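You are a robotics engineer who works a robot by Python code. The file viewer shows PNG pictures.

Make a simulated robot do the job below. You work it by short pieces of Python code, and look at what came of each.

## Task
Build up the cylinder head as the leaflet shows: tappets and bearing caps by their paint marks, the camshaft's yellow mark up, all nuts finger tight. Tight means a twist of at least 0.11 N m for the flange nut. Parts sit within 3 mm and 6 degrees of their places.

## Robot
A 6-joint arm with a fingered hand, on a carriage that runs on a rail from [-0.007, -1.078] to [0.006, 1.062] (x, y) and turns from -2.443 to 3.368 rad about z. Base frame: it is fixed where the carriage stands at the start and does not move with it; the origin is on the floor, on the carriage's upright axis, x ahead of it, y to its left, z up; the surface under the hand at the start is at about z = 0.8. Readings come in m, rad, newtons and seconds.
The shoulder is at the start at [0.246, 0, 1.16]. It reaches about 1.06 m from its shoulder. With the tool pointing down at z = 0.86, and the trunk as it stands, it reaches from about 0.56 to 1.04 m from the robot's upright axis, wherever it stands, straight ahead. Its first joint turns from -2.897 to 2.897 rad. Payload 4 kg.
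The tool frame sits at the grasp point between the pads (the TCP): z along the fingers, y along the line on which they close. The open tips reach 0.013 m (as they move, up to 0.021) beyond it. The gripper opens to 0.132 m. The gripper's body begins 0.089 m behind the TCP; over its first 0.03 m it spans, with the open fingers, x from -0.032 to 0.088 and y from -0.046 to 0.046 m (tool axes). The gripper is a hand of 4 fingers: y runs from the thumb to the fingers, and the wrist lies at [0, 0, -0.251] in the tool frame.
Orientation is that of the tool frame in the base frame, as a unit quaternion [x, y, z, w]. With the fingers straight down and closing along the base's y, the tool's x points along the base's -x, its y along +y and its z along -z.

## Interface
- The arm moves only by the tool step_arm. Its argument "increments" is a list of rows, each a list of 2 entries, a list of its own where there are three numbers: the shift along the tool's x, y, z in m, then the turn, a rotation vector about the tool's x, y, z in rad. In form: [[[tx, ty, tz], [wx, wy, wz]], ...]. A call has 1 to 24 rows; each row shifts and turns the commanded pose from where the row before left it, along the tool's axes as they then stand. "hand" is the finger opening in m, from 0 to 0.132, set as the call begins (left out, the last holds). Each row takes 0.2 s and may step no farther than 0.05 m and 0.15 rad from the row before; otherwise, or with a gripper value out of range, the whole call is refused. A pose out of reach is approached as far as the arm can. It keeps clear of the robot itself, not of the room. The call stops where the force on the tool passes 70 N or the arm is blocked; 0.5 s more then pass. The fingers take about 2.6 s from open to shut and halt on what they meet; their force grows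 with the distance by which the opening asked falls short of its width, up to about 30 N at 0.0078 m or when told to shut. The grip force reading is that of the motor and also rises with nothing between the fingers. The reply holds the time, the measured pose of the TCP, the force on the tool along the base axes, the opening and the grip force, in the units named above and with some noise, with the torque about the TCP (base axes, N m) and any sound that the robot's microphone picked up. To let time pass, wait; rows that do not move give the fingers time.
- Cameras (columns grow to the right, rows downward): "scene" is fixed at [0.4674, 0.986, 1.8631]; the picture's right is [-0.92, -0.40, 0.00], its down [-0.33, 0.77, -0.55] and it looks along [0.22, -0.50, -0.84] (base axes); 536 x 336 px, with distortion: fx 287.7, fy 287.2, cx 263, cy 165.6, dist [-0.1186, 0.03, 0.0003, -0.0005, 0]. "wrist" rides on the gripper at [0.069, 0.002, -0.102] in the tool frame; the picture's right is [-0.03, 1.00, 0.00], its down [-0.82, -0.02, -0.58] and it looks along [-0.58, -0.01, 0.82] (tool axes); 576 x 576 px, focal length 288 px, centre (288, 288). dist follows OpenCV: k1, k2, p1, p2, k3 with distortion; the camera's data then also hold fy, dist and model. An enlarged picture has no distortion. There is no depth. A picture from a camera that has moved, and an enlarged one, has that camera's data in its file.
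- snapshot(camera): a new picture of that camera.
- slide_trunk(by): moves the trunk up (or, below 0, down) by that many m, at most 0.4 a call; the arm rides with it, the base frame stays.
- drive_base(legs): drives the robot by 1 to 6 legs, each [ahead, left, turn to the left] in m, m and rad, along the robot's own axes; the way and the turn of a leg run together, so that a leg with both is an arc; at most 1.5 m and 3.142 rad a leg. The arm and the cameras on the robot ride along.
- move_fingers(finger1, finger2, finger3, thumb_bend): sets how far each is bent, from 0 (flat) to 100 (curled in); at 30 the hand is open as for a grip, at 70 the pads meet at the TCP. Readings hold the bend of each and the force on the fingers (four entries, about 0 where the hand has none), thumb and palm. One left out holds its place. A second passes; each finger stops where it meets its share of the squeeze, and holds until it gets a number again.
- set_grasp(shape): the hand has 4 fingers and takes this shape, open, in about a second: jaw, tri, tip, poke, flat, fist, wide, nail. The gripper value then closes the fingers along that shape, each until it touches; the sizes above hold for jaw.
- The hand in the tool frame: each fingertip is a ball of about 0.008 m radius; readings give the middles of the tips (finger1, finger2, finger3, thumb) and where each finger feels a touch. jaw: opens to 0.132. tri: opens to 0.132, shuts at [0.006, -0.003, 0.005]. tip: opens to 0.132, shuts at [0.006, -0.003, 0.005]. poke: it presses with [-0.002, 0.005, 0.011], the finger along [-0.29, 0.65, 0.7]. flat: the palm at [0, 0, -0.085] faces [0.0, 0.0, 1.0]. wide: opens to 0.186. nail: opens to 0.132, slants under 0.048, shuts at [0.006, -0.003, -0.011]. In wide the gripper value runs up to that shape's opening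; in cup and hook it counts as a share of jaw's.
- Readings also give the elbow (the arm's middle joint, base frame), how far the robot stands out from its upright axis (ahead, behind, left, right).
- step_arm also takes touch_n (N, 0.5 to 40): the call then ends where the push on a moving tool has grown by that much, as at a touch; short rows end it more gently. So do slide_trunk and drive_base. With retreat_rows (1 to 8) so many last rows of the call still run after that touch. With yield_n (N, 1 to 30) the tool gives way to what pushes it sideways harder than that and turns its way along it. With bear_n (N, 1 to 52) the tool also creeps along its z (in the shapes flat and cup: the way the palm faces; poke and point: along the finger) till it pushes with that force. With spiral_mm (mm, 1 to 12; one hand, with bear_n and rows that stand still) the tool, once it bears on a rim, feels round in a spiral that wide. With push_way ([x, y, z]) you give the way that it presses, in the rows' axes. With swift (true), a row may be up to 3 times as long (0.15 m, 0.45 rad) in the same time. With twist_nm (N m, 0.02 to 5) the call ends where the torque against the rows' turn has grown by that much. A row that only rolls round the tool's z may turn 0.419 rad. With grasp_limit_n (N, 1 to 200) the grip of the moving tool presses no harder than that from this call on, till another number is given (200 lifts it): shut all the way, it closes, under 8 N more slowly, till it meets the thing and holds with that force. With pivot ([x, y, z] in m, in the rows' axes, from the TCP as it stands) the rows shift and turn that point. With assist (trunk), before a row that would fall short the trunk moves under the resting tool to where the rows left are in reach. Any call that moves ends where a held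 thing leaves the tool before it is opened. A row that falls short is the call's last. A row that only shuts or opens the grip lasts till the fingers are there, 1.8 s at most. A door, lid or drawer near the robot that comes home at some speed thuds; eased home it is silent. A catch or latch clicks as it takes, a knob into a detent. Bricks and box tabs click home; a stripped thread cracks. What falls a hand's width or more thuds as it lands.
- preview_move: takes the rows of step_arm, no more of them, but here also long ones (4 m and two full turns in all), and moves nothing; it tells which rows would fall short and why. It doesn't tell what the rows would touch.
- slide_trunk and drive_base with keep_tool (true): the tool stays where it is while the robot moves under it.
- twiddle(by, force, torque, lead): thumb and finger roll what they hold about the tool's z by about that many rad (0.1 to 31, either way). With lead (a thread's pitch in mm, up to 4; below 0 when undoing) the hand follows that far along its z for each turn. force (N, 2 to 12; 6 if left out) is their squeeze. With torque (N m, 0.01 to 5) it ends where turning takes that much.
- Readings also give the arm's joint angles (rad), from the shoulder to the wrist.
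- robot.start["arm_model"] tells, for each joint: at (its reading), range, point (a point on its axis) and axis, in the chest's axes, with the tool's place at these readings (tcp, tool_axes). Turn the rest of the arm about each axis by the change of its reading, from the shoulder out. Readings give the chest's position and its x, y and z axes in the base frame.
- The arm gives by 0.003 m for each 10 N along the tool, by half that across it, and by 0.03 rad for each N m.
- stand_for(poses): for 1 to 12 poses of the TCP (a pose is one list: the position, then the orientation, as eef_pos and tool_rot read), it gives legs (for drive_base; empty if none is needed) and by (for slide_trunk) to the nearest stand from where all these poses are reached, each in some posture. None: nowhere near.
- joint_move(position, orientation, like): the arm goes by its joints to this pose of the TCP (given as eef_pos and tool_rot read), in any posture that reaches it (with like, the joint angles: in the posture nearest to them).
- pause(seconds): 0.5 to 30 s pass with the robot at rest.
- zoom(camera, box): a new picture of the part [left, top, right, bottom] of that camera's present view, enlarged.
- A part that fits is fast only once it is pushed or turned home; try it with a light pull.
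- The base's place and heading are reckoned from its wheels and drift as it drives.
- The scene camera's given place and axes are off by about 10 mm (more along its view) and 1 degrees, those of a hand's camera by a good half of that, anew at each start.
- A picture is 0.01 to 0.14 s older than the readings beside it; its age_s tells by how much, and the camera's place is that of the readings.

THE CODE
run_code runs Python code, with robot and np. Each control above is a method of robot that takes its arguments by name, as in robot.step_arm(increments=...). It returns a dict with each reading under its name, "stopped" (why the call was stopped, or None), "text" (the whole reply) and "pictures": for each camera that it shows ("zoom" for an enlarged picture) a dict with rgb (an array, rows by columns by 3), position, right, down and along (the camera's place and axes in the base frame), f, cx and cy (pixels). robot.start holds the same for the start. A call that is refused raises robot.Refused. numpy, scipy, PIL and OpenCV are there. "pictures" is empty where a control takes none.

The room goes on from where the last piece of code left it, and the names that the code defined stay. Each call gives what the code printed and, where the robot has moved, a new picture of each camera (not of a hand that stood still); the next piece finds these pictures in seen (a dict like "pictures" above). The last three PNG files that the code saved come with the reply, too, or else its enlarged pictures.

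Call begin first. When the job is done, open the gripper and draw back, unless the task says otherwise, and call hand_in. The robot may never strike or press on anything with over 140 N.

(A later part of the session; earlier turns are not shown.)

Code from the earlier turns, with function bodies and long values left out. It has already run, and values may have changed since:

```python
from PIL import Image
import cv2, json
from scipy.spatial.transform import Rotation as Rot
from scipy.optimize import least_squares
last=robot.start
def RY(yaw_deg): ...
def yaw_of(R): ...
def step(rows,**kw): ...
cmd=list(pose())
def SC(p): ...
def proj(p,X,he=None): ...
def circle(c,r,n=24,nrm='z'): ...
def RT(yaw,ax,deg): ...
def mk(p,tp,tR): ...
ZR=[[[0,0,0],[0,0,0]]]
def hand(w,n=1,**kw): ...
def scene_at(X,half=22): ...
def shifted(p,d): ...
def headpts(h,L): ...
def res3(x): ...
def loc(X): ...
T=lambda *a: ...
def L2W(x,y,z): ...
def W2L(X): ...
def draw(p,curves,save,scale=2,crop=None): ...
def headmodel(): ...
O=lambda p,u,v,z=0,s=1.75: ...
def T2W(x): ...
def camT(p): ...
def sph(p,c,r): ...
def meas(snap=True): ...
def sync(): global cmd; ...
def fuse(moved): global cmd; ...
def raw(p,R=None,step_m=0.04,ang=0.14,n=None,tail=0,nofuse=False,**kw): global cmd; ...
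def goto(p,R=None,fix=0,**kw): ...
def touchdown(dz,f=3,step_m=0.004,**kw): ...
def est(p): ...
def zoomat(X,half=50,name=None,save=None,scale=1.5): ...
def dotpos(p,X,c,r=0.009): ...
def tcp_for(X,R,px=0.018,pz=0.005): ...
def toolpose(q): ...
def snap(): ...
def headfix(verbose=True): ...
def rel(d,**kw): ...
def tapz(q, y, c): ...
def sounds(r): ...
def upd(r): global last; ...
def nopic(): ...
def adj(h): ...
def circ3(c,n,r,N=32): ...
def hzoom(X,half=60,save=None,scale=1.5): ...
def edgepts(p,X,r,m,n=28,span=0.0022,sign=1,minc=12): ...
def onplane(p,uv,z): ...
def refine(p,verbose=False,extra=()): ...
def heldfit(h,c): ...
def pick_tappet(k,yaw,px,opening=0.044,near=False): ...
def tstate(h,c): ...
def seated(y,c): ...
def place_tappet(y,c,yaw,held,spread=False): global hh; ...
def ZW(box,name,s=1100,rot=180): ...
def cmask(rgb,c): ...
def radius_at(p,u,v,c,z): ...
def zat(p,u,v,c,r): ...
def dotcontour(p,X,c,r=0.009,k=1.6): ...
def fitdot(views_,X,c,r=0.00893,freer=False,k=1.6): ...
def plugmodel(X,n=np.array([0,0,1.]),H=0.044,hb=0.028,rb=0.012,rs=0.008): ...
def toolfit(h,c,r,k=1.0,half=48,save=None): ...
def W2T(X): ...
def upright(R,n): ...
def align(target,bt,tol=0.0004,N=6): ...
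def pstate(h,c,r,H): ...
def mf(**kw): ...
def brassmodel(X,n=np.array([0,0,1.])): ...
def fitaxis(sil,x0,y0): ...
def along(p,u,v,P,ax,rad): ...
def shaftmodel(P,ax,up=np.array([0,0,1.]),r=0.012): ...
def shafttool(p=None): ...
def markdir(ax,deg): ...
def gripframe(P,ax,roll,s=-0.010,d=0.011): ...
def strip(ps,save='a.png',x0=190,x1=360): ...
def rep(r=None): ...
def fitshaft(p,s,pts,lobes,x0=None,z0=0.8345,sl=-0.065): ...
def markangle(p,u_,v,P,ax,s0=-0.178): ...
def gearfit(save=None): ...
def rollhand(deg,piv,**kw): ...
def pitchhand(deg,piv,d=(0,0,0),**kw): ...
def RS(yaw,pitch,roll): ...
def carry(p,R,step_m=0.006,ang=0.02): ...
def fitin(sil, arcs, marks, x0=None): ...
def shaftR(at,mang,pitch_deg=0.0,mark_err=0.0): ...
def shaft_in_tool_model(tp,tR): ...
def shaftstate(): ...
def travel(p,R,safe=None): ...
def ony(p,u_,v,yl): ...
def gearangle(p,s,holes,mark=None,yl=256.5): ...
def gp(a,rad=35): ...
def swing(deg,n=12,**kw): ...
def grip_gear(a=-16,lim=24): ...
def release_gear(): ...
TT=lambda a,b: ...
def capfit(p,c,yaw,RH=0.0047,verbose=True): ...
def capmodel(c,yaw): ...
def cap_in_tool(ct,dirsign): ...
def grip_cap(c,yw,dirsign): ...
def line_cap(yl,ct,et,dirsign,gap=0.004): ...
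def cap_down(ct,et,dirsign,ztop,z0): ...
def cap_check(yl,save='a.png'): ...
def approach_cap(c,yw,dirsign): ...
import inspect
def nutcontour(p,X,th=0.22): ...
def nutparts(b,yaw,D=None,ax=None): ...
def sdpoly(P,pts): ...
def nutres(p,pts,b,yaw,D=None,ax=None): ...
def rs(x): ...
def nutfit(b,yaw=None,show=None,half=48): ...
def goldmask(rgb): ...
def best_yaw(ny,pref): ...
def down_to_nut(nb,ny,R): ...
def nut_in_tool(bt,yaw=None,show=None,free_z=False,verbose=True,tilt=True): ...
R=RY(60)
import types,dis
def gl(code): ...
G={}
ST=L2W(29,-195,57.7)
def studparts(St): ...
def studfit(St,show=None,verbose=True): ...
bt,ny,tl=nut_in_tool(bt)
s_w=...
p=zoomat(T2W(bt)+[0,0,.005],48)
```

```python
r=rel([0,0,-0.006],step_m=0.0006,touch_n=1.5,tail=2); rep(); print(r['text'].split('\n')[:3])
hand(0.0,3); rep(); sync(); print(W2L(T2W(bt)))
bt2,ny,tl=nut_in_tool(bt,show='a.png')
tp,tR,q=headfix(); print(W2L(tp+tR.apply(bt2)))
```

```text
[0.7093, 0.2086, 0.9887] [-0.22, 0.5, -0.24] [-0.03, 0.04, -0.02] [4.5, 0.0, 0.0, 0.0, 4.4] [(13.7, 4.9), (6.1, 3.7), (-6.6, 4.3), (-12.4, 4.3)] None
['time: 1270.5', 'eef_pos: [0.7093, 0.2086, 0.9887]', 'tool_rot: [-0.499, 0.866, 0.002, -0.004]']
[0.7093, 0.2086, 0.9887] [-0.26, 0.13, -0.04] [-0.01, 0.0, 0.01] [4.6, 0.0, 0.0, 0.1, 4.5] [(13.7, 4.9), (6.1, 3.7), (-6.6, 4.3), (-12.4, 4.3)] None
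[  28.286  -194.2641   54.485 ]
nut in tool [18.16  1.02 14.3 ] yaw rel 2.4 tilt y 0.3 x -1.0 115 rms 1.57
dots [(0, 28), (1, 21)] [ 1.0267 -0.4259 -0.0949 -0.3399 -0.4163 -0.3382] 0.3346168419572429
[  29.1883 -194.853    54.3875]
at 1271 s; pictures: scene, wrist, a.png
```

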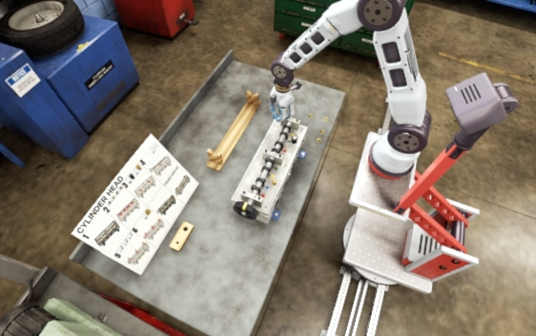

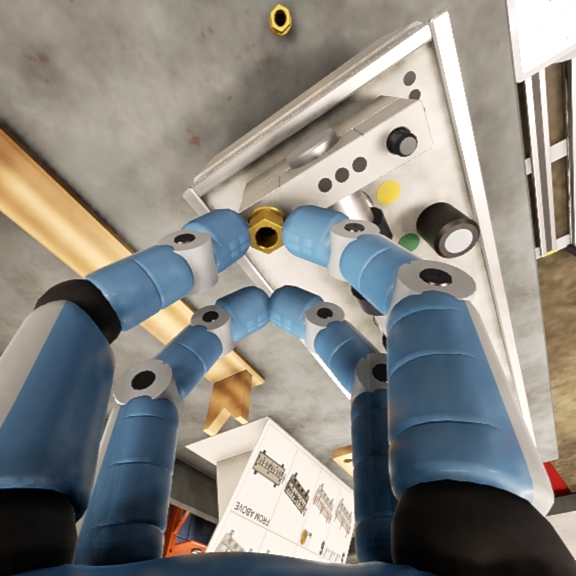

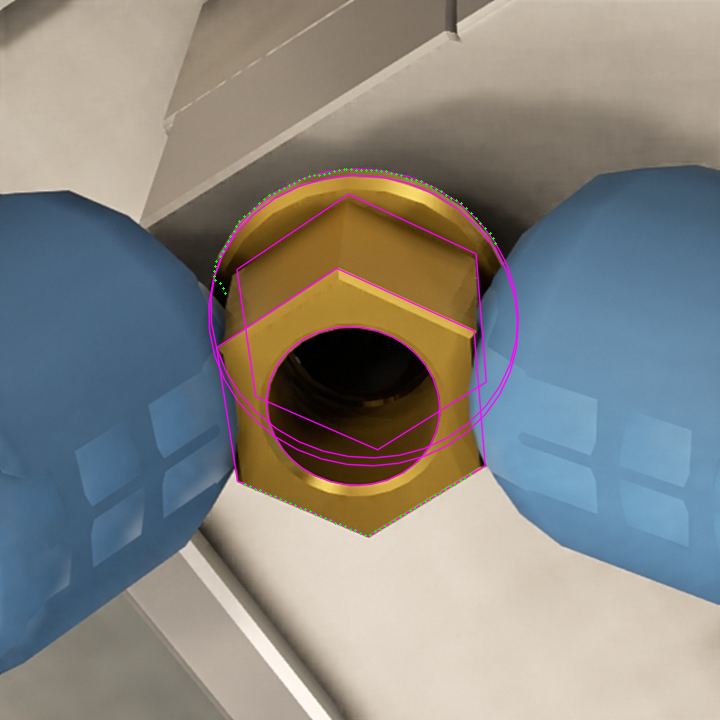

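```python
for k in range(5):
    r=rel([0,0,-0.001],step_m=0.0005,touch_n=1.5,tail=1); st=r['stopped']; hand(0.0,3); 
    bt2,ny,tl=nut_in_tool(bt,verbose=False); print(W2L(T2W(bt)),last['mean force'],st is not None,bt2*1000,tl)
    if st or last['mean force'][2]>1.0: break
bt2,ny,tl=nut_in_tool(bt,show='a.png')
tp,tR,q=headfix(); print(W2L(tp+tR.apply(bt2)))
```

```text
[  28.286  -194.2641   53.485 ] [-0.44, -0.32, -0.38] False [18.3971  1.0633 14.3008] [-0.1504 -0.8569]
[  27.716  -194.9659   53.1445] [-0.01, -0.13, 0.86] True [18.1524  1.0368 14.3008] [ 0.389  -0.9328]
nut in tool [18.16  1.04 14.3 ] yaw rel 2.5 tilt y 0.5 x -1.0 116 rms 1.81
dots [(0, 28), (1, 19)] [ 1.2591 -0.092  -0.0894 -0.1794 -0.4541 -0.2113] 0.28602709846678437
[  28.8281 -195.1828   53.0604]
at 1275 s; pictures: scene, wrist, a.png
```

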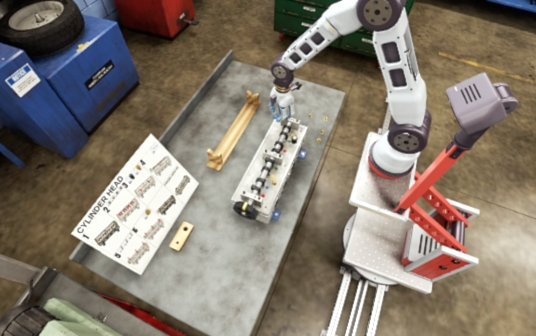

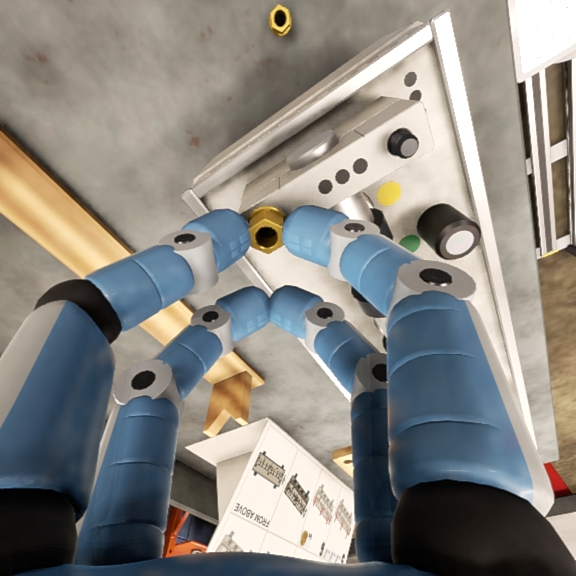

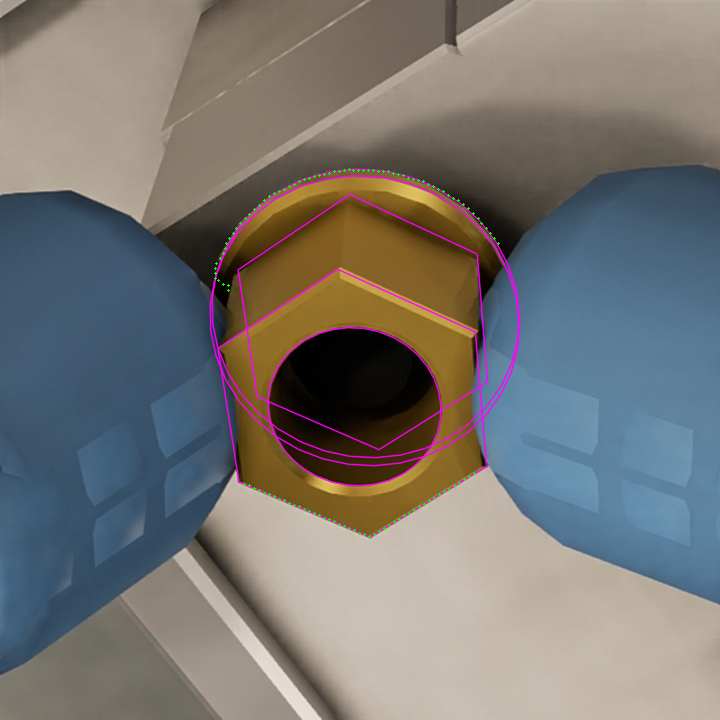

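```python
def spin(deg,piv,dz=0.0,rowang=0.13,tail=2,**kw):
    """deg>0: clockwise from above, about the vertical through piv (tool frame); dz down"""
    global cmd
    n=max(1,int(np.ceil(abs(np.radians(deg))/rowang))); Pw=T2W(piv); R0_=cmd[1]
    ax=R0_.inv().apply([0,0,-1.0])
    rows=[[(ax*dz/n).tolist(),(ax*np.radians(deg)/n).tolist()]]*n+ZR*tail
    r=step(rows,pivot=list(map(float,piv)),**kw)
    if r['stopped']: sync()
    else:
        R1=Rot.from_euler('z',-deg,degrees=True)*R0_; cmd=[Pw-[0,0,dz]-R1.apply(piv),R1]
    return r
def wrench(piv,n=3):
    """mean force and torque about the nut's axis (+ resists clockwise)"""
    F=[];T=[]
    for i in range(n):
        r=upd(robot.step_arm(increments=ZR*2)); F.append(r['mean force']); T.append(r['torque'][2])
    F=np.mean(F,0); d=-cmd[1].apply(piv); return F,np.mean(T)+np.cross(d,F)[2]
bt=bt2
rel([0,0,-0.0003],tail=1)
for k in range(6):
    r=spin(30,bt,dz=0.00125/12,twist_nm=0.12); F,T=wrench(bt,2); b_,ny,tl=nut_in_tool(bt,verbose=False)
    print(round(yaw_of(cmd[1]),1),r['stopped'],F,round(T,3),b_*1000,round((ny-yaw_of(cmd[1])-60)%60-30,1),tl,last['finger forces'][0],last['finger forces'][4])
    if r['stopped'] or np.linalg.norm(F)>4: break
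nut_in_tool(bt,show='a.png')
```

```text
29.8 None [-0.485  1.305 -0.255] 0.045 [17.978   1.2561 14.3015] 27.5 [ 2.2765 -1.7798] 4.8 3.2
-0.2 None [-0.285  0.67   0.145] 0.007 [17.7444  1.1741 14.3007] 29.8 [ 1.6328 -0.6198] 4.5 3.6
-30.2 None [ 0.3   0.83 -0.15] -0.004 [17.7988  0.9015 14.3003] -28.1 [ 1.3126 -0.028 ] 5.0 4.2
-60.2 None [1.78  0.18  0.305] 0.021 [17.5746  1.2349 14.3006] -27.9 [ 2.2667 -0.4266] 5.2 3.5
-90.2 None [2.105 0.71  0.115] 0.003 [17.9807  1.2586 14.3007] -27.3 [ 2.5235 -0.2466] 5.3 3.5
-120.2 None [ 1.48  -0.68   0.125] 0.014 [17.8742  0.9591 14.3005] -26.9 [ 1.6748 -0.1839] 5.1 3.8
nut in tool [17.87  0.97 14.3 ] yaw rel -26.9 tilt y 1.7 x -0.2 104 rms 0.54
at 1293 s; pictures: scene, wrist, a.png
```

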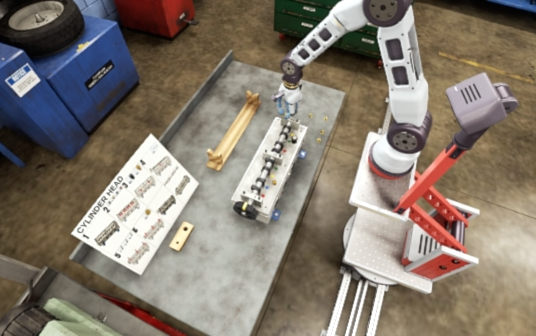

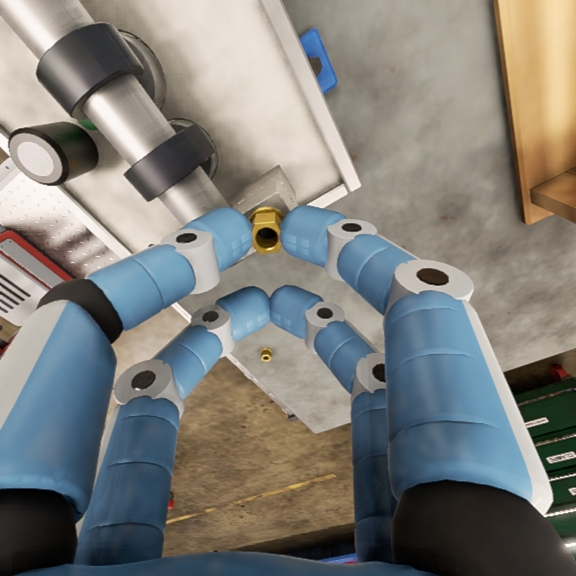

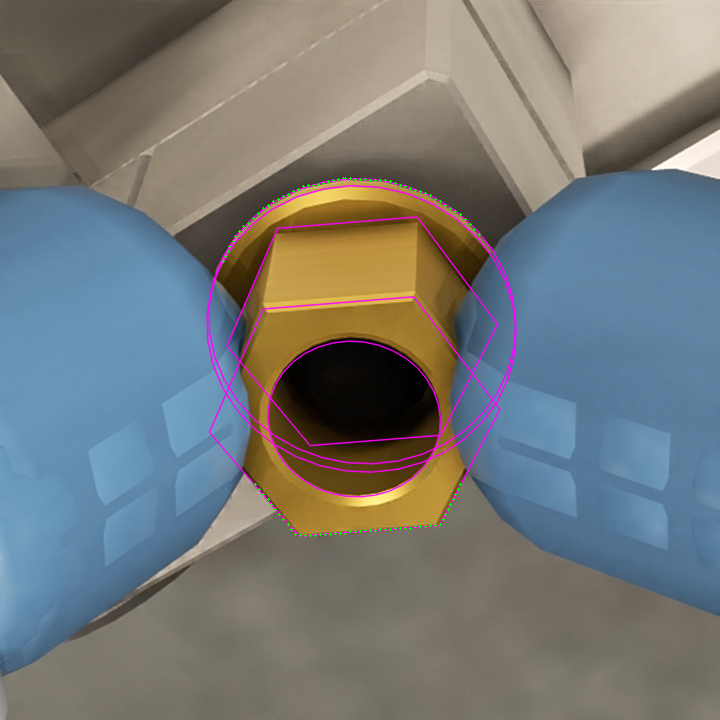

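```python
print(last['fingertips'],last.get('touch'),W2L(T2W(bt)))
F0,_=wrench(bt,2)
rel([0,0,0.0008],step_m=0.0004,tail=1); F,T=wrench(bt,2); print(F0,F); nut_in_tool(bt,free_z=True)
rel([0,0,-0.0008],step_m=0.0004,tail=1); F,T=wrench(bt,2); print(F)
hand(0.024,3); rep()
b_,ny,tl=nut_in_tool(bt,show='a.png',free_z=True)
```

```text
[[0.0186, 0.0127, 0.0042], [-0.0182, 0.0061, 0.0037], [-0.0184, -0.0066, 0.0043], [0.0189, -0.0119, 0.0035]] [[0.0182, 0.0077, 0.0036], None, None, [0.0196, -0.0061, 0.0039]] [  27.5064 -195.0716   52.221 ]
[ 1.725 -0.19  -0.195] [ 2.93   0.905 -1.34 ]
nut in tool [18.18  1.15 14.48] yaw rel -26.7 tilt y 0.8 x -0.2 105 rms 0.45
[ 1.93   0.665 -0.525]
[0.6907, 0.1777, 0.9858] [0.56, 0.13, 0.02] [0.01, 0.01, 0.0] [0.1, 0.0, 0.0, 0.0, 0.0] [(20.1, 4.8), (20.0, 5.0), (-19.3, 6.4), (-20.5, 4.6)] None
nut in tool [18.15  1.16 14.39] yaw rel -26.8 tilt y 0.5 x 0.2 200 rms 1.29
at 1300 s; pictures: scene, wrist, a.png
```

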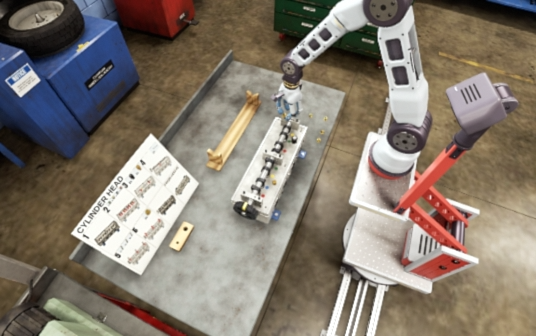

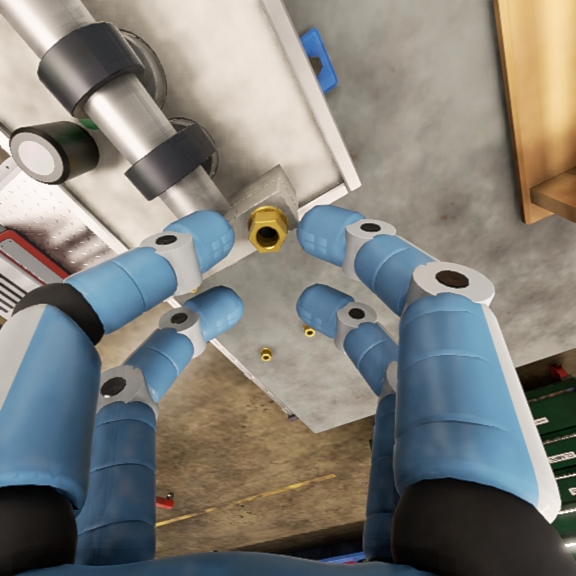

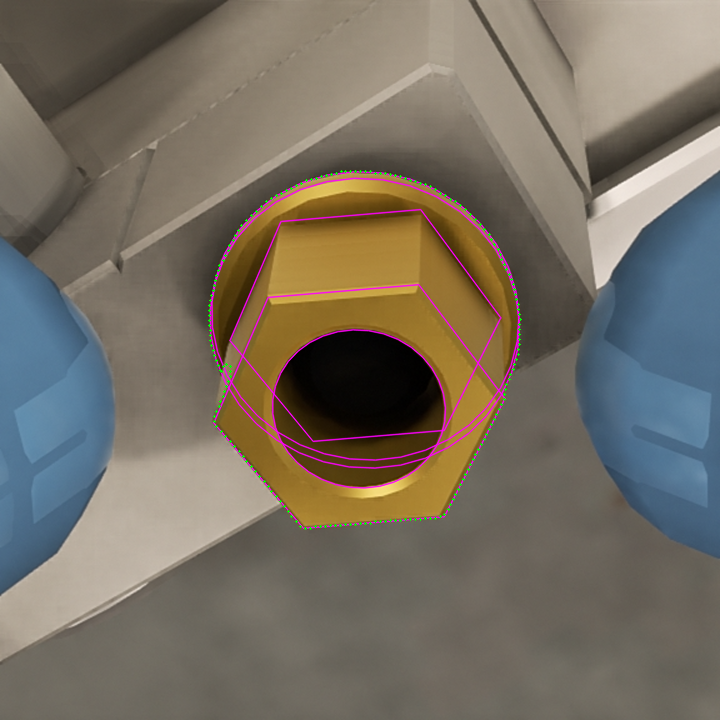

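```python
PIV=np.array([0.0181,0.0009,0.0132])
def yrel(ny): return (ny-yaw_of(cmd[1])-90)%60-30     # 0 when the fingers face the visible corners
def psi(): 
    y=yaw_of(cmd[1]); return y-360 if y>115 else y
def regrip(psi0,ny,lim=8,show=None,pz=0.0132):
    """fingers open round a nut on its stud: swing back, centre, pinch"""
    b_,ny,tl=nut_in_tool(PIV*[1,1,0]+[0,0,NZ[0]],ny,free_z=True,verbose=False,tilt=False)
    tgt_=psi0+((ny-120-psi0+30)%60-30)
    lift=max(0,0.016-b_[2])
    if lift>0: rel([0,0,lift]); b_=b_+[0,0,lift]
    if abs(psi()-tgt_)>0.5: spin(psi()-tgt_,b_,rowang=0.145,tail=1,touch_n=None) if False else spin(psi()-tgt_,b_,rowang=0.145,tail=1)
    fuse(0.02); 
    b_,ny,tl=nut_in_tool(b_,ny,free_z=True,verbose=False,tilt=False)
    want=np.r_[PIV[:2],pz]; Ru=RY(psi()); Bw=T2W(b_)
    raw(Bw-Ru.apply(want),Ru,tail=1,nofuse=True)
    hand(0.0,4,grasp_limit_n=lim); NZ[0]=pz
    b_,ny,tl=nut_in_tool(want,ny,verbose=False,tilt=False,show=show)
    return b_,ny,W2L(Bw)
def nut_stroke(psi0,deg,ny,lim=8,tw=0.07):
    b_,ny,Bl=regrip(psi0,ny,lim); y0=psi(); r0=yrel(ny)
    r=spin(deg,b_,dz=0.00125*deg/360,twist_nm=tw); F,T=wrench(b_,1); ff=last['finger forces']; tips=last['fingertips']
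    d=y0-psi(); b2,ny2,tl=nut_in_tool(b_,ny-d,verbose=False,tilt=False)
    print('base',np.round(Bl,1),'from %.0f turned %.0f rel %.1f->%.1f'%(y0,d,r0,yrel(ny2)),'F',np.round(F,1),'T %.3f'%T,ff[0],ff[4],'gap %.1f'%((tips[0][1]-tips[3][1])*1000),'STOP' if r['stopped'] else '')
    return r,ny2,d
NZ=[0.0143]
for k in range(4):
    r,ny,d=nut_stroke(60,180,ny)
    if r['stopped']: print(r['stopped']); break
    hand(0.024,3)
nut_in_tool(PIV,ny,show='a.png',free_z=True)
```

```text
base [  27.9 -195.1   52.1] from 63 turned 180 rel -1.4->2.2 F [1.4 0.4 0.2] T 0.019 7.6 6.6 gap 24.4 
base [  27.5 -194.7   51.4] from 65 turned 180 rel -0.7->2.1 F [1.2 1.  0. ] T 0.011 9.3 7.8 gap 23.9 
base [  27.9 -195.2   50.8] from 67 turned 180 rel -0.7->3.7 F [2.1 2.  0.3] T 0.021 7.8 6.4 gap 24.3 
base [  27.6 -195.    50. ] from 71 turned 180 rel -1.0->3.0 F [ 3.3  1.2 -0.2] T -0.002 8.3 5.6 gap 24.6 
nut in tool [19.27  2.01 14.46] yaw rel -28.7 tilt y 0.3 x 0.2 198 rms 0.85
at 1364 s; pictures: scene, wrist, a.png
```

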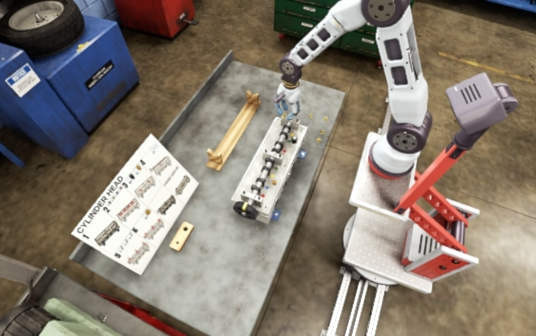

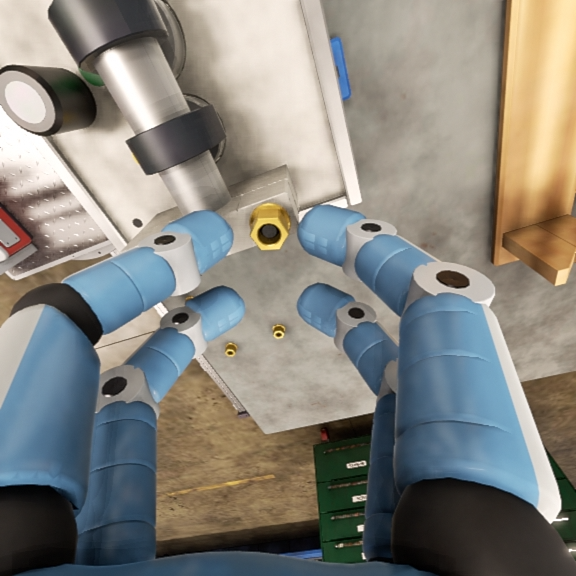

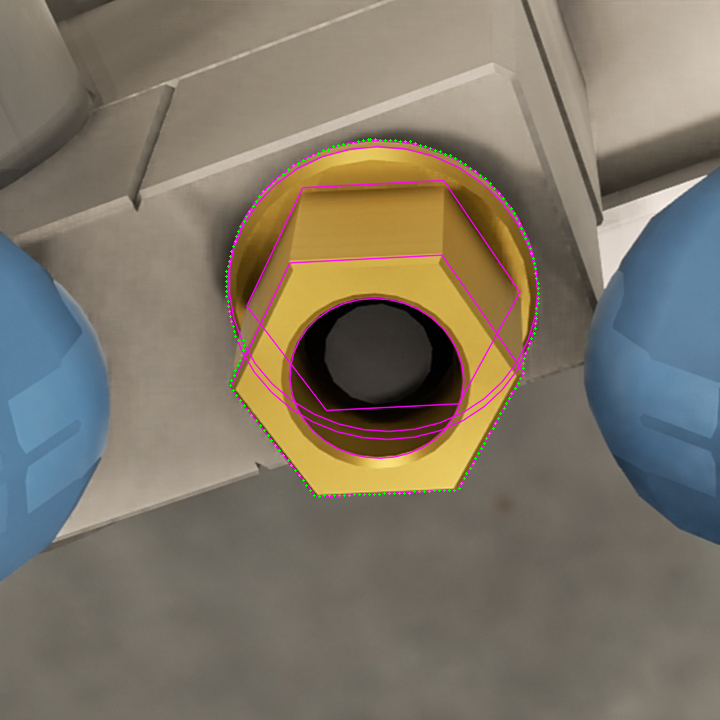

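```python
BETA=np.array([0.0005,0.0004,0])
def nut_stroke(psi0,deg,ny,lim=8,tw=0.07):
    b_,ny,Bl=regrip(psi0,ny,lim); y0=psi(); r0=yrel(ny)
    r=spin(deg,b_-BETA,dz=0.00125*deg/360,twist_nm=tw); F,T=wrench(b_,1); ff=last['finger forces']; tips=last['fingertips']
    d=y0-psi(); b2,ny2,tl=nut_in_tool(b_,ny-d,verbose=False,tilt=False)
    print('base',np.round(Bl,1),'from %.0f turned %.0f rel %.1f->%.1f'%(y0,d,r0,yrel(ny2)),'F',np.round(F,1),'T %.3f'%T,ff[0],ff[4],'gap %.1f'%((tips[0][1]-tips[3][1])*1000),'STOP' if r['stopped'] else '')
    return r,ny2,d
for k in range(5):
    r,ny,d=nut_stroke(42,180,ny)
    if r['stopped'] or abs(yrel(ny))>8: print(r['stopped']); break
    hand(0.024,3)
nut_in_tool(PIV,ny,show='a.png',free_z=True)
```

```text
base [  28.3 -194.9   49.2] from 13 turned 180 rel -0.4->2.4 F [-0.5  0.7 -0.1] T 0.036 6.7 7.7 gap 23.8 
base [  28.3 -195.1   48.2] from 16 turned 180 rel -0.3->4.3 F [-0.6 -1.1  0.2] T 0.028 7.4 6.6 gap 24.0 
base [  28.1 -195.1   48. ] from 20 turned 180 rel -0.5->4.2 F [-2.2 -1.2 -0.2] T 0.010 6.8 6.6 gap 23.6 
base [  28.2 -195.2   47. ] from 23 turned 49 rel -0.8->3.1 F [-1.  -1.3 -0.2] T 0.000 7.6 8.4 gap 23.7 STOP
stopped in row 9: the torque grew by the amount asked; the commanded pose is now the measured one
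nut in tool [17.8   0.23 14.23] yaw rel -26.9 tilt y 0.8 x -0.1 98 rms 0.53
at 1424 s; pictures: scene, wrist, a.png
```

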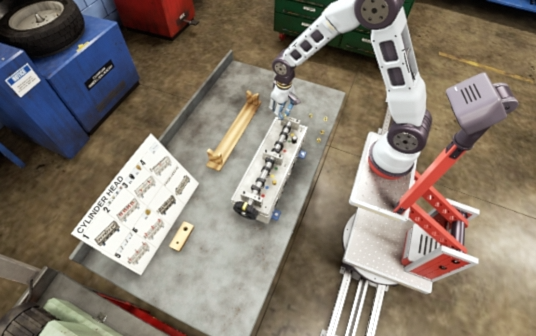

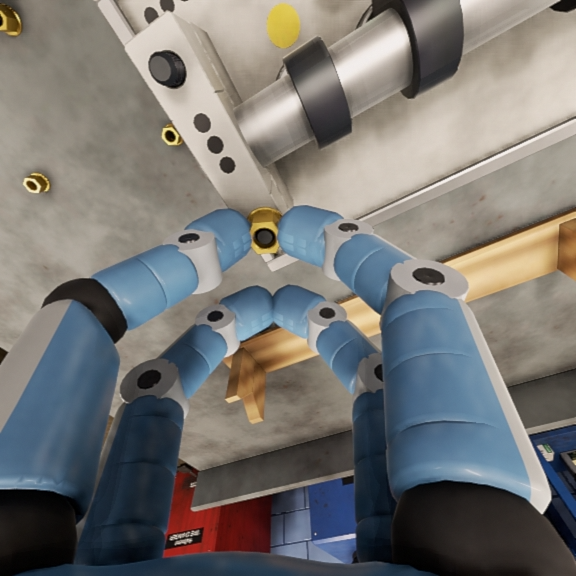

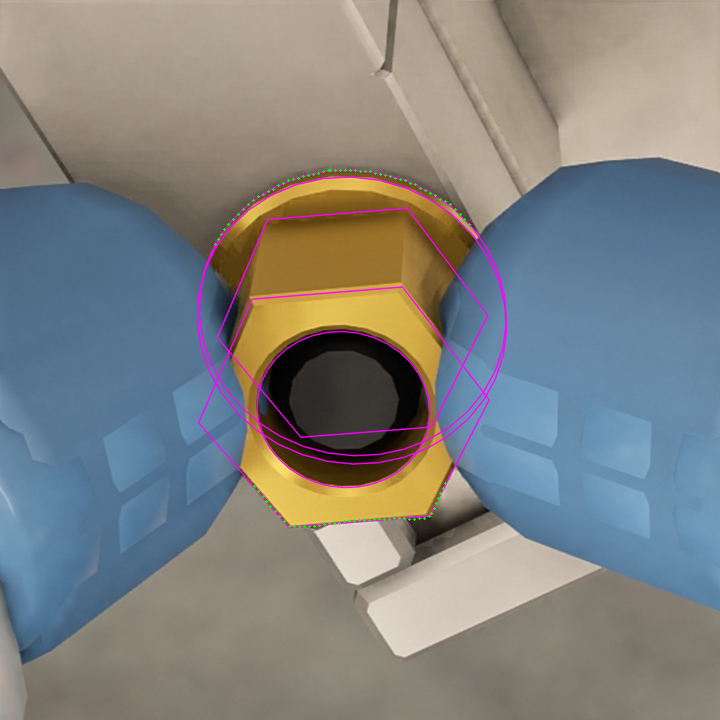

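```python
hand(0.0,4,grasp_limit_n=16); rep()
b_,ny,tl=nut_in_tool(PIV,ny,tilt=False)
def creep(b_,ny,stepdeg,N,Tmax=0.15,lagmax=16,nw=3):
    for k in range(N):
        r=spin(stepdeg,b_-BETA*.5,dz=0.00125*stepdeg/360,rowang=0.06,tail=1); F,T=wrench(b_,nw); ff=last['finger forces']; tips=last['fingertips']
        b2,ny,tl=nut_in_tool(b_,ny-stepdeg*0.7,verbose=False,tilt=False)
        print('psi %.0f nut %.1f lag %.1f'%(psi(),ny,yrel(ny)),'F',np.round(F,1),'T %.3f'%T,ff[0],ff[4],'gap %.1f'%((tips[0][1]-tips[3][1])*1000),[t[0] for t in tips[::3]],[t[2] for t in tips[::3]])
        if T>Tmax or abs(yrel(ny))>lagmax or np.linalg.norm(F)>8: break
    return ny,T
ny,T=creep(b_,ny,10,12,Tmax=0.09)
```

```text
[0.7155, 0.1847, 0.9816] [-0.85, -1.45, -0.26] [-0.03, 0.01, 0.08] [13.6, 0.0, 0.0, 0.0, 15.1] [(12.1, 5.4), (6.4, 3.6), (-3.7, 3.1), (-10.5, 4.8)] None
nut in tool [18.09  0.65 13.2 ] yaw rel 26.7 tilt y 0.0 x -0.0 76 rms 42.41
psi -36 nut -1346.4 lag 9.9 F [ 0.8 -2.   0.2] T 0.188 16.7 18.4 gap 24.6 [0.0177, 0.0165] [0.0054, 0.005]
at 1428 s; pictures: scene, wrist, 2094_zoom.png, 2099_zoom.png
```

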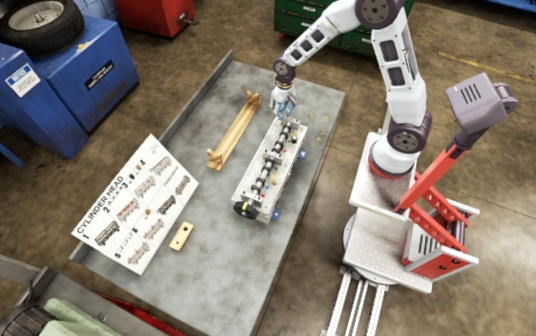

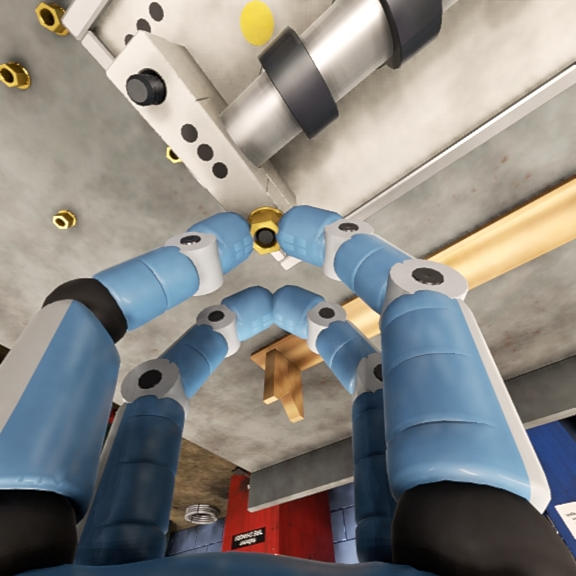

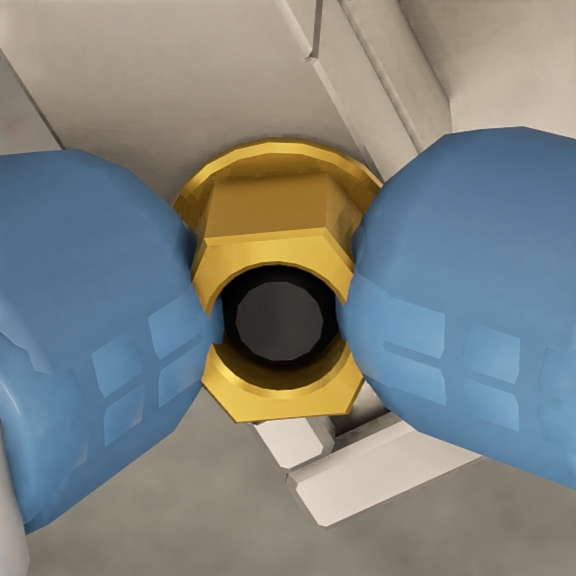

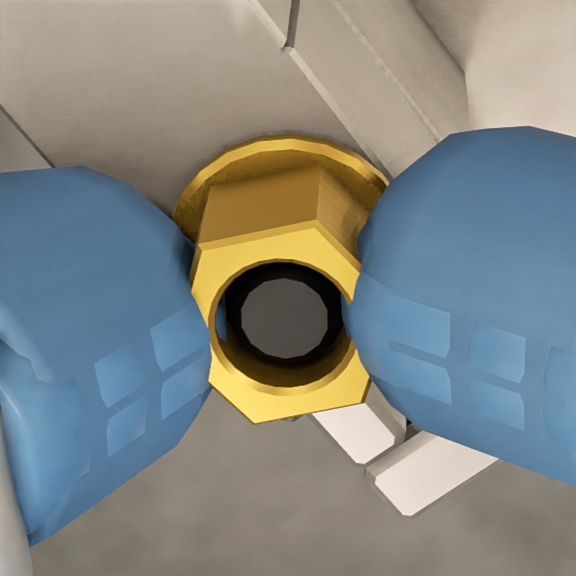

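```python
F,T=wrench(b_,8); print(F,T,last['finger forces'],last.get('touch'))
spin(-5,b_-BETA*.5,rowang=0.05,tail=1); F,T=wrench(b_,4); print(F,T)
hand(0.024,4); F,T=wrench(b_,4); print(F,T)
b2,ny,tl=nut_in_tool(PIV,ny,show='a.png',free_z=True); print(ny%60,W2L(T2W(b2)))
tp,tR,q=headfix(); print(W2L(tp+tR.apply(b2)))
```

```text
[ 0.8012 -2.5562  0.3625] 0.05537013241639035 [16.5, 0.1, 0.1, 0.0, 16.7, 0.0] [[0.017, 0.0071, 0.006], None, None, [0.0192, -0.0061, 0.0052]]
[ 0.275  -3.205   0.3425] 0.02697930226145475
[ 0.155   0.1575 -0.07  ] -0.008585851785681591
nut in tool [17.69 -0.07 14.31] yaw rel -28.7 tilt y 0.9 x -0.1 200 rms 1.21
30.01825645683698 [  28.0919 -195.2706   47.0469]
dots [(0, 22)] [ 0.9338  0.1316 -0.0387  0.069  -0.3665 -0.027 ] 0.22502413430555898
[  29.0667 -195.1269   47.0221]
at 1442 s; pictures: scene, wrist, a.png
```

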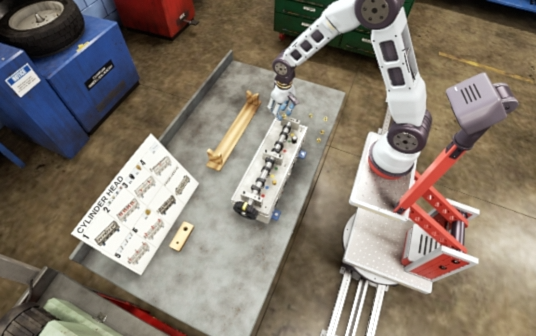

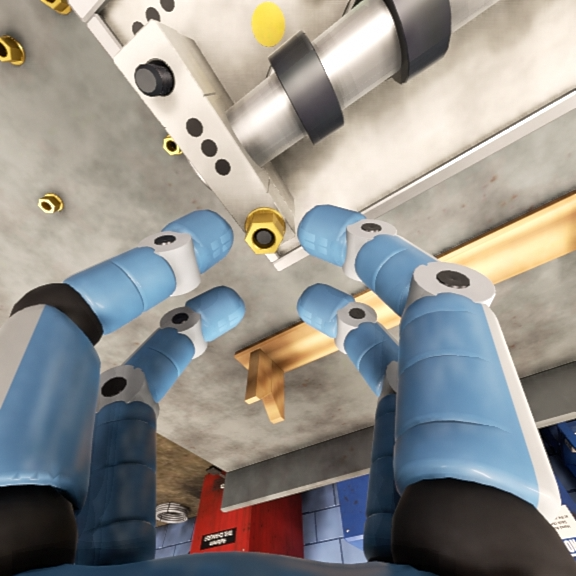

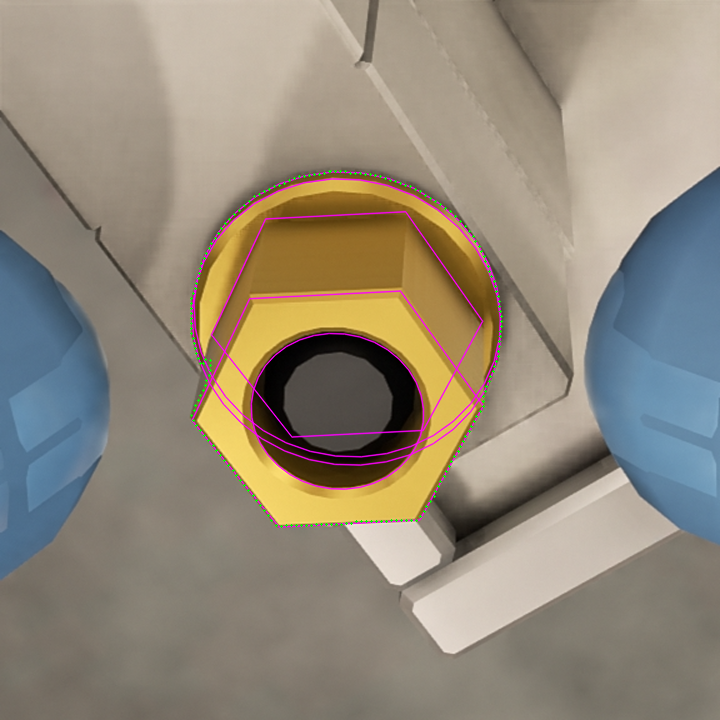

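```python
def nutcontour2(p,b):
    m=goldmask(p['rgb']); g=(m>0.22).astype(np.uint8); g=cv2.morphologyEx(g,cv2.MORPH_CLOSE,np.ones((5,5),np.uint8))
    cs,_=cv2.findContours(g,cv2.RETR_EXTERNAL,cv2.CHAIN_APPROX_NONE)
    c_=np.vstack([c[::4,0,:]+.5 for c in cs if cv2.contourArea(c)>800])
    c_=c_[sdpoly(proj(p,circle(b+[0,0,.0112],.0055)),c_)>0]
    return c_[sdpoly(proj(p,np.vstack([circle(b,.012),circle(b+[0,0,.0112],.011)])),c_)<0]
src=inspect.getsource(nut_in_tool).replace("c_=nutcontour(p,b+[0,0,.005])","c_=nutcontour2(p,b)").replace("s=least_squares(f,[bt[0],bt[1],y0,0,bt[2],0],x_scale=[.001,.001,10,5,.001,5],loss='soft_l1'); x=s.x","s=least_squares(f,[bt[0],bt[1],y0,0,bt[2],0],x_scale=[.001,.001,10,5,.001,5],loss='soft_l1'); s=least_squares(f,s.x,x_scale=[.001,.001,10,5,.001,5],loss='cauchy'); x=s.x")
exec(src)
NZ[0]=0.0143
b_,ny,Bl=regrip(20,ny,lim=8,pz=0.0135); hand(0.0,4,grasp_limit_n=16); rep(); print(Bl,psi())
def tq(piv,n=1):
    F=[];T=[]
    for i in range(n):
        r=upd(robot.step_arm(increments=ZR*1)); F.append(r['mean force']); T.append(r['torque'][2])
    F=np.mean(F,0); return F,np.mean(T)+np.cross(-cmd[1].apply(piv),F)[2]
for k in range(6):
    spin(5,b_-BETA*.5,rowang=0.05,tail=1); out=[]
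    for j in range(3):
        F,T=tq(b_,4); b2,ny,tl=nut_in_tool(b_,ny,verbose=False,tilt=False); out.append('T %.3f nut %.1f'%(T,ny%60))
    tips=last['fingertips']; print('psi %.1f lag %.1f'%(psi(),yrel(ny)),out,np.round(F,1),last['finger forces'][0],last['finger forces'][4],tips[0],tips[3],last['time'])
    if T>0.14 or yrel(ny)>16: break
nut_in_tool(b_,ny,tilt=False,show='a.png')
```

```text
[0.7165, 0.2004, 0.9822] [0.73, -0.19, 0.75] [0.11, 0.06, 0.02] [7.3, 0.1, 0.0, 0.0, 7.2] [(16.9, 6.3), (5.8, 3.9), (-5.7, 3.6), (-11.2, 4.6)] None
[  28.0263 -195.4581   47.8732] 29.90542811323482
psi 24.9 lag 4.9 ['T -0.049 nut 29.7', 'T -0.037 nut 29.7', 'T -0.066 nut 29.8'] [ 2.3 -0.3  0.1] 12.7 14.6 [0.0185, 0.0154, 0.0043] [0.0175, -0.0098, 0.0049] 1453.5
psi 19.9 lag 9.2 ['T -0.013 nut 29.0', 'T 0.001 nut 28.9', 'T 0.014 nut 29.1'] [ 1.8 -1.8  0.2] 12.9 15.7 [0.0187, 0.0141, 0.0046] [0.0175, -0.0098, 0.0049] 1458.0
psi 14.9 lag 10.1 ['T 0.064 nut 25.4', 'T 0.070 nut 25.0', 'T 0.063 nut 25.0'] [ 1.8 -2.5 -0. ] 13.8 16.8 [0.0181, 0.0132, 0.0051] [0.0175, -0.0098, 0.0049] 1464.5
psi 9.9 lag 6.7 ['T 0.051 nut 16.9', 'T 0.049 nut 16.8', 'T 0.058 nut 16.6'] [ 1.3 -2.7 -0. ] 13.6 16.3 [0.017, 0.0131, 0.0047] [0.0175, -0.0098, 0.0049] 1468.8
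psi 4.9 lag 8.1 ['T 0.060 nut 13.0', 'T 0.051 nut 13.0', 'T 0.041 nut 13.0'] [ 1.4 -3.9  0.1] 13.8 17.7 [0.017, 0.0131, 0.0047] [0.0175, -0.0098, 0.0049] 1473.4
psi -0.1 lag 10.3 ['T 0.060 nut 10.2', 'T 0.082 nut 10.2', 'T 0.073 nut 10.2'] [ 1.7 -4.4  0.1] 13.6 17.8 [0.0182, 0.0142, 0.0048] [0.0175, -0.0098, 0.0049] 1479.4
nut in tool [17.79  2.24 13.5 ] yaw rel -19.7 tilt y 0.0 x 0.0 95 rms 0.73
at 1479 s; pictures: scene, wrist, a.png
```

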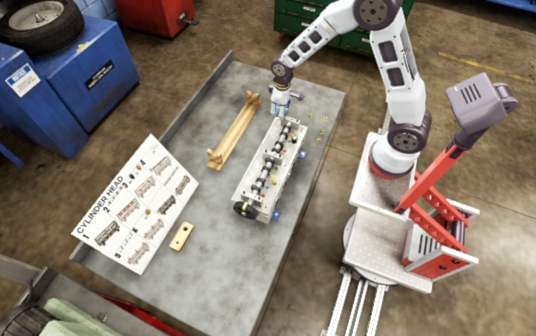

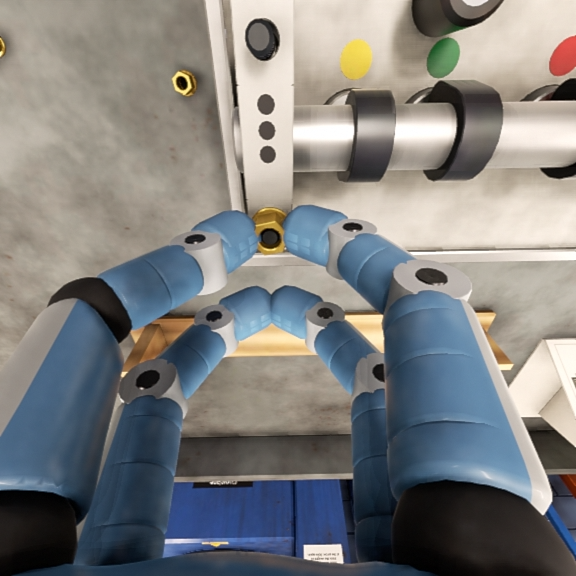

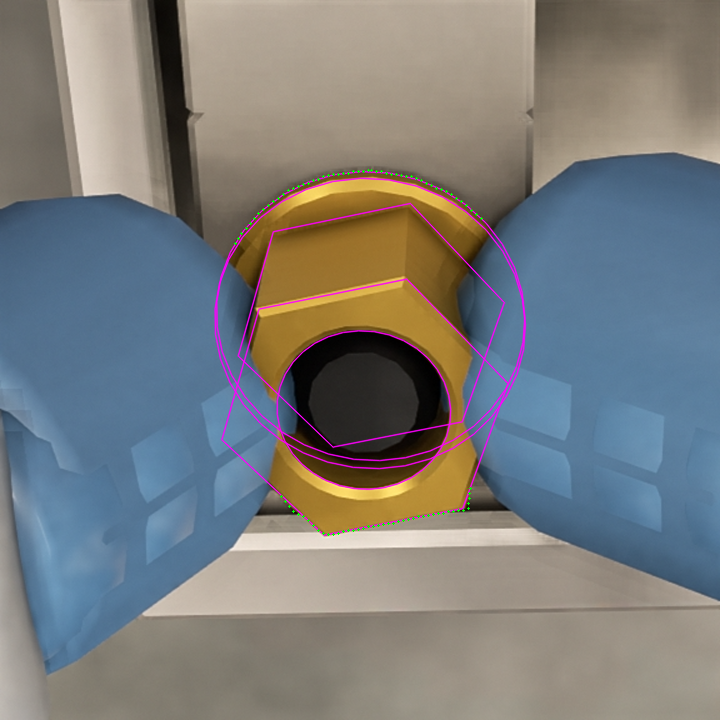

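```python
def tighten(b_,ny,N,stepdeg=8,Tmax=0.15,lagmax=24,psimin=-170):
    T=0;F=np.zeros(3);why='n'
    for k in range(N):
        if psi()-stepdeg<psimin: why='range'; break
        spin(stepdeg,b_-BETA*.5,dz=0.00125*stepdeg/360,rowang=0.05,tail=1)
        F,T=tq(b_,3)
        if np.hypot(*F[:2])>1.8: rel(np.r_[np.clip(F[:2]*0.00012,-.0005,.0005),0],tail=1)
        F,T=tq(b_,6); b2,ny2,tl=nut_in_tool(b_,ny-stepdeg*.6,verbose=False,tilt=False); dn=ny-ny2; ny=ny2
        tips=last['fingertips']; lag=(yrel(ny)+20)%60-20; print('psi %.1f nut %.1f (+%.1f) lag %.1f T %.3f'%(psi(),ny%60,dn,lag,T),np.round(F,1),last['finger forces'][0],last['finger forces'][4],'gap %.1f'%((tips[0][1]-tips[3][1])*1000),tips[0][2],tips[3][2])
        if T>Tmax: why='torque'; break
        if lag>lagmax: why='lag'; break
    return ny,T,why
ny,T,why=tighten(b_,ny,10); print(why)
nut_in_tool(b_,ny,tilt=False,show='a.png')
```

```text
psi -8.1 nut 2.5 (+7.7) lag 10.6 T 0.067 [ 1.6 -4.6 -0.1] 13.4 18.0 gap 23.8 0.0048 0.0041
psi -16.1 nut 58.7 (+3.8) lag 14.8 T 0.153 [ 0.9 -0.5  0.1] 16.7 17.0 gap 23.6 0.0048 0.0049
torque
nut in tool [18.13  2.35 13.5 ] yaw rel -15.1 tilt y 3.0 x 0.0 98 rms 9.05
at 1496 s; pictures: scene, wrist, a.png
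```

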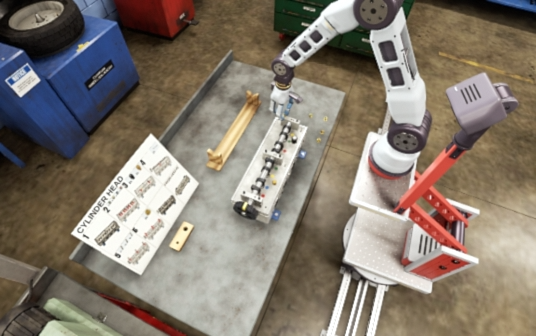

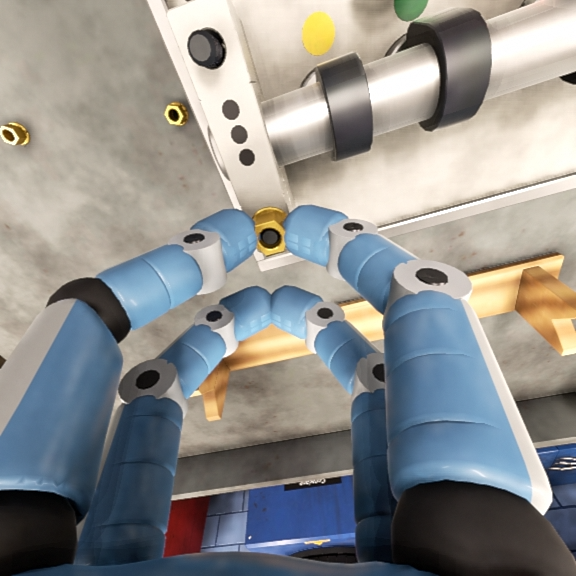

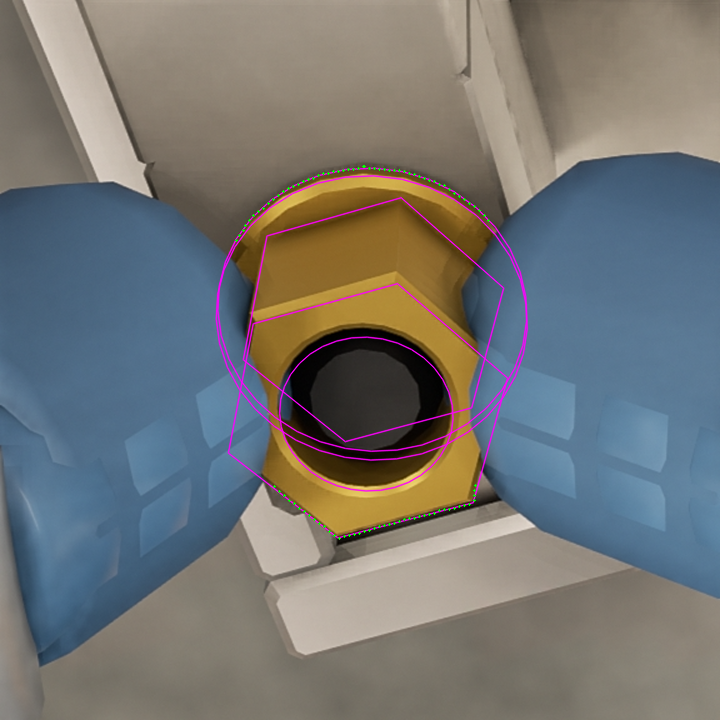

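```python
for j in range(3):
    F,T=tq(b_,6); b2,ny,tl=nut_in_tool(b_,ny,verbose=False,tilt=False); print(F,round(T,3),round(ny%60,1),last['time'])
ny,T,why=tighten(b_,ny,6,stepdeg=4,Tmax=0.2,lagmax=28); print(why)
nut_in_tool(b_,ny,tilt=False,show='a.png')
```

```text
[ 1.58   -0.29    0.0517] 0.152 58.7 1500.6
[ 1.6217 -0.3     0.1333] 0.146 58.7 1504.8
[ 1.7033 -0.25    0.09  ] 0.146 59.1 1509.0
psi -20.1 nut 59.0 (+0.1) lag 19.1 T 0.192 [-0.2  0.6 -0. ] 17.3 16.7 gap 23.6 0.0048 0.0049
psi -24.1 nut 59.1 (+-0.1) lag 23.2 T 0.190 [-2.7  1.5  0.2] 15.0 13.5 gap 24.3 0.0042 0.0057
psi -28.1 nut 59.0 (+0.0) lag 27.1 T 0.130 [-4.4  2.1  0.6] 15.8 15.6 gap 23.8 0.0042 0.0053
psi -32.1 nut 58.2 (+0.8) lag 30.3 T 0.300 [-4.2  1.9  0.2] 18.4 17.9 gap 25.7 0.0052 0.0045
torque
nut in tool [15.36  2.74 13.5 ] yaw rel 0.4 tilt y 0.0 x -0.0 104 rms 0.48
at 1535 s; pictures: scene, wrist, a.png
```

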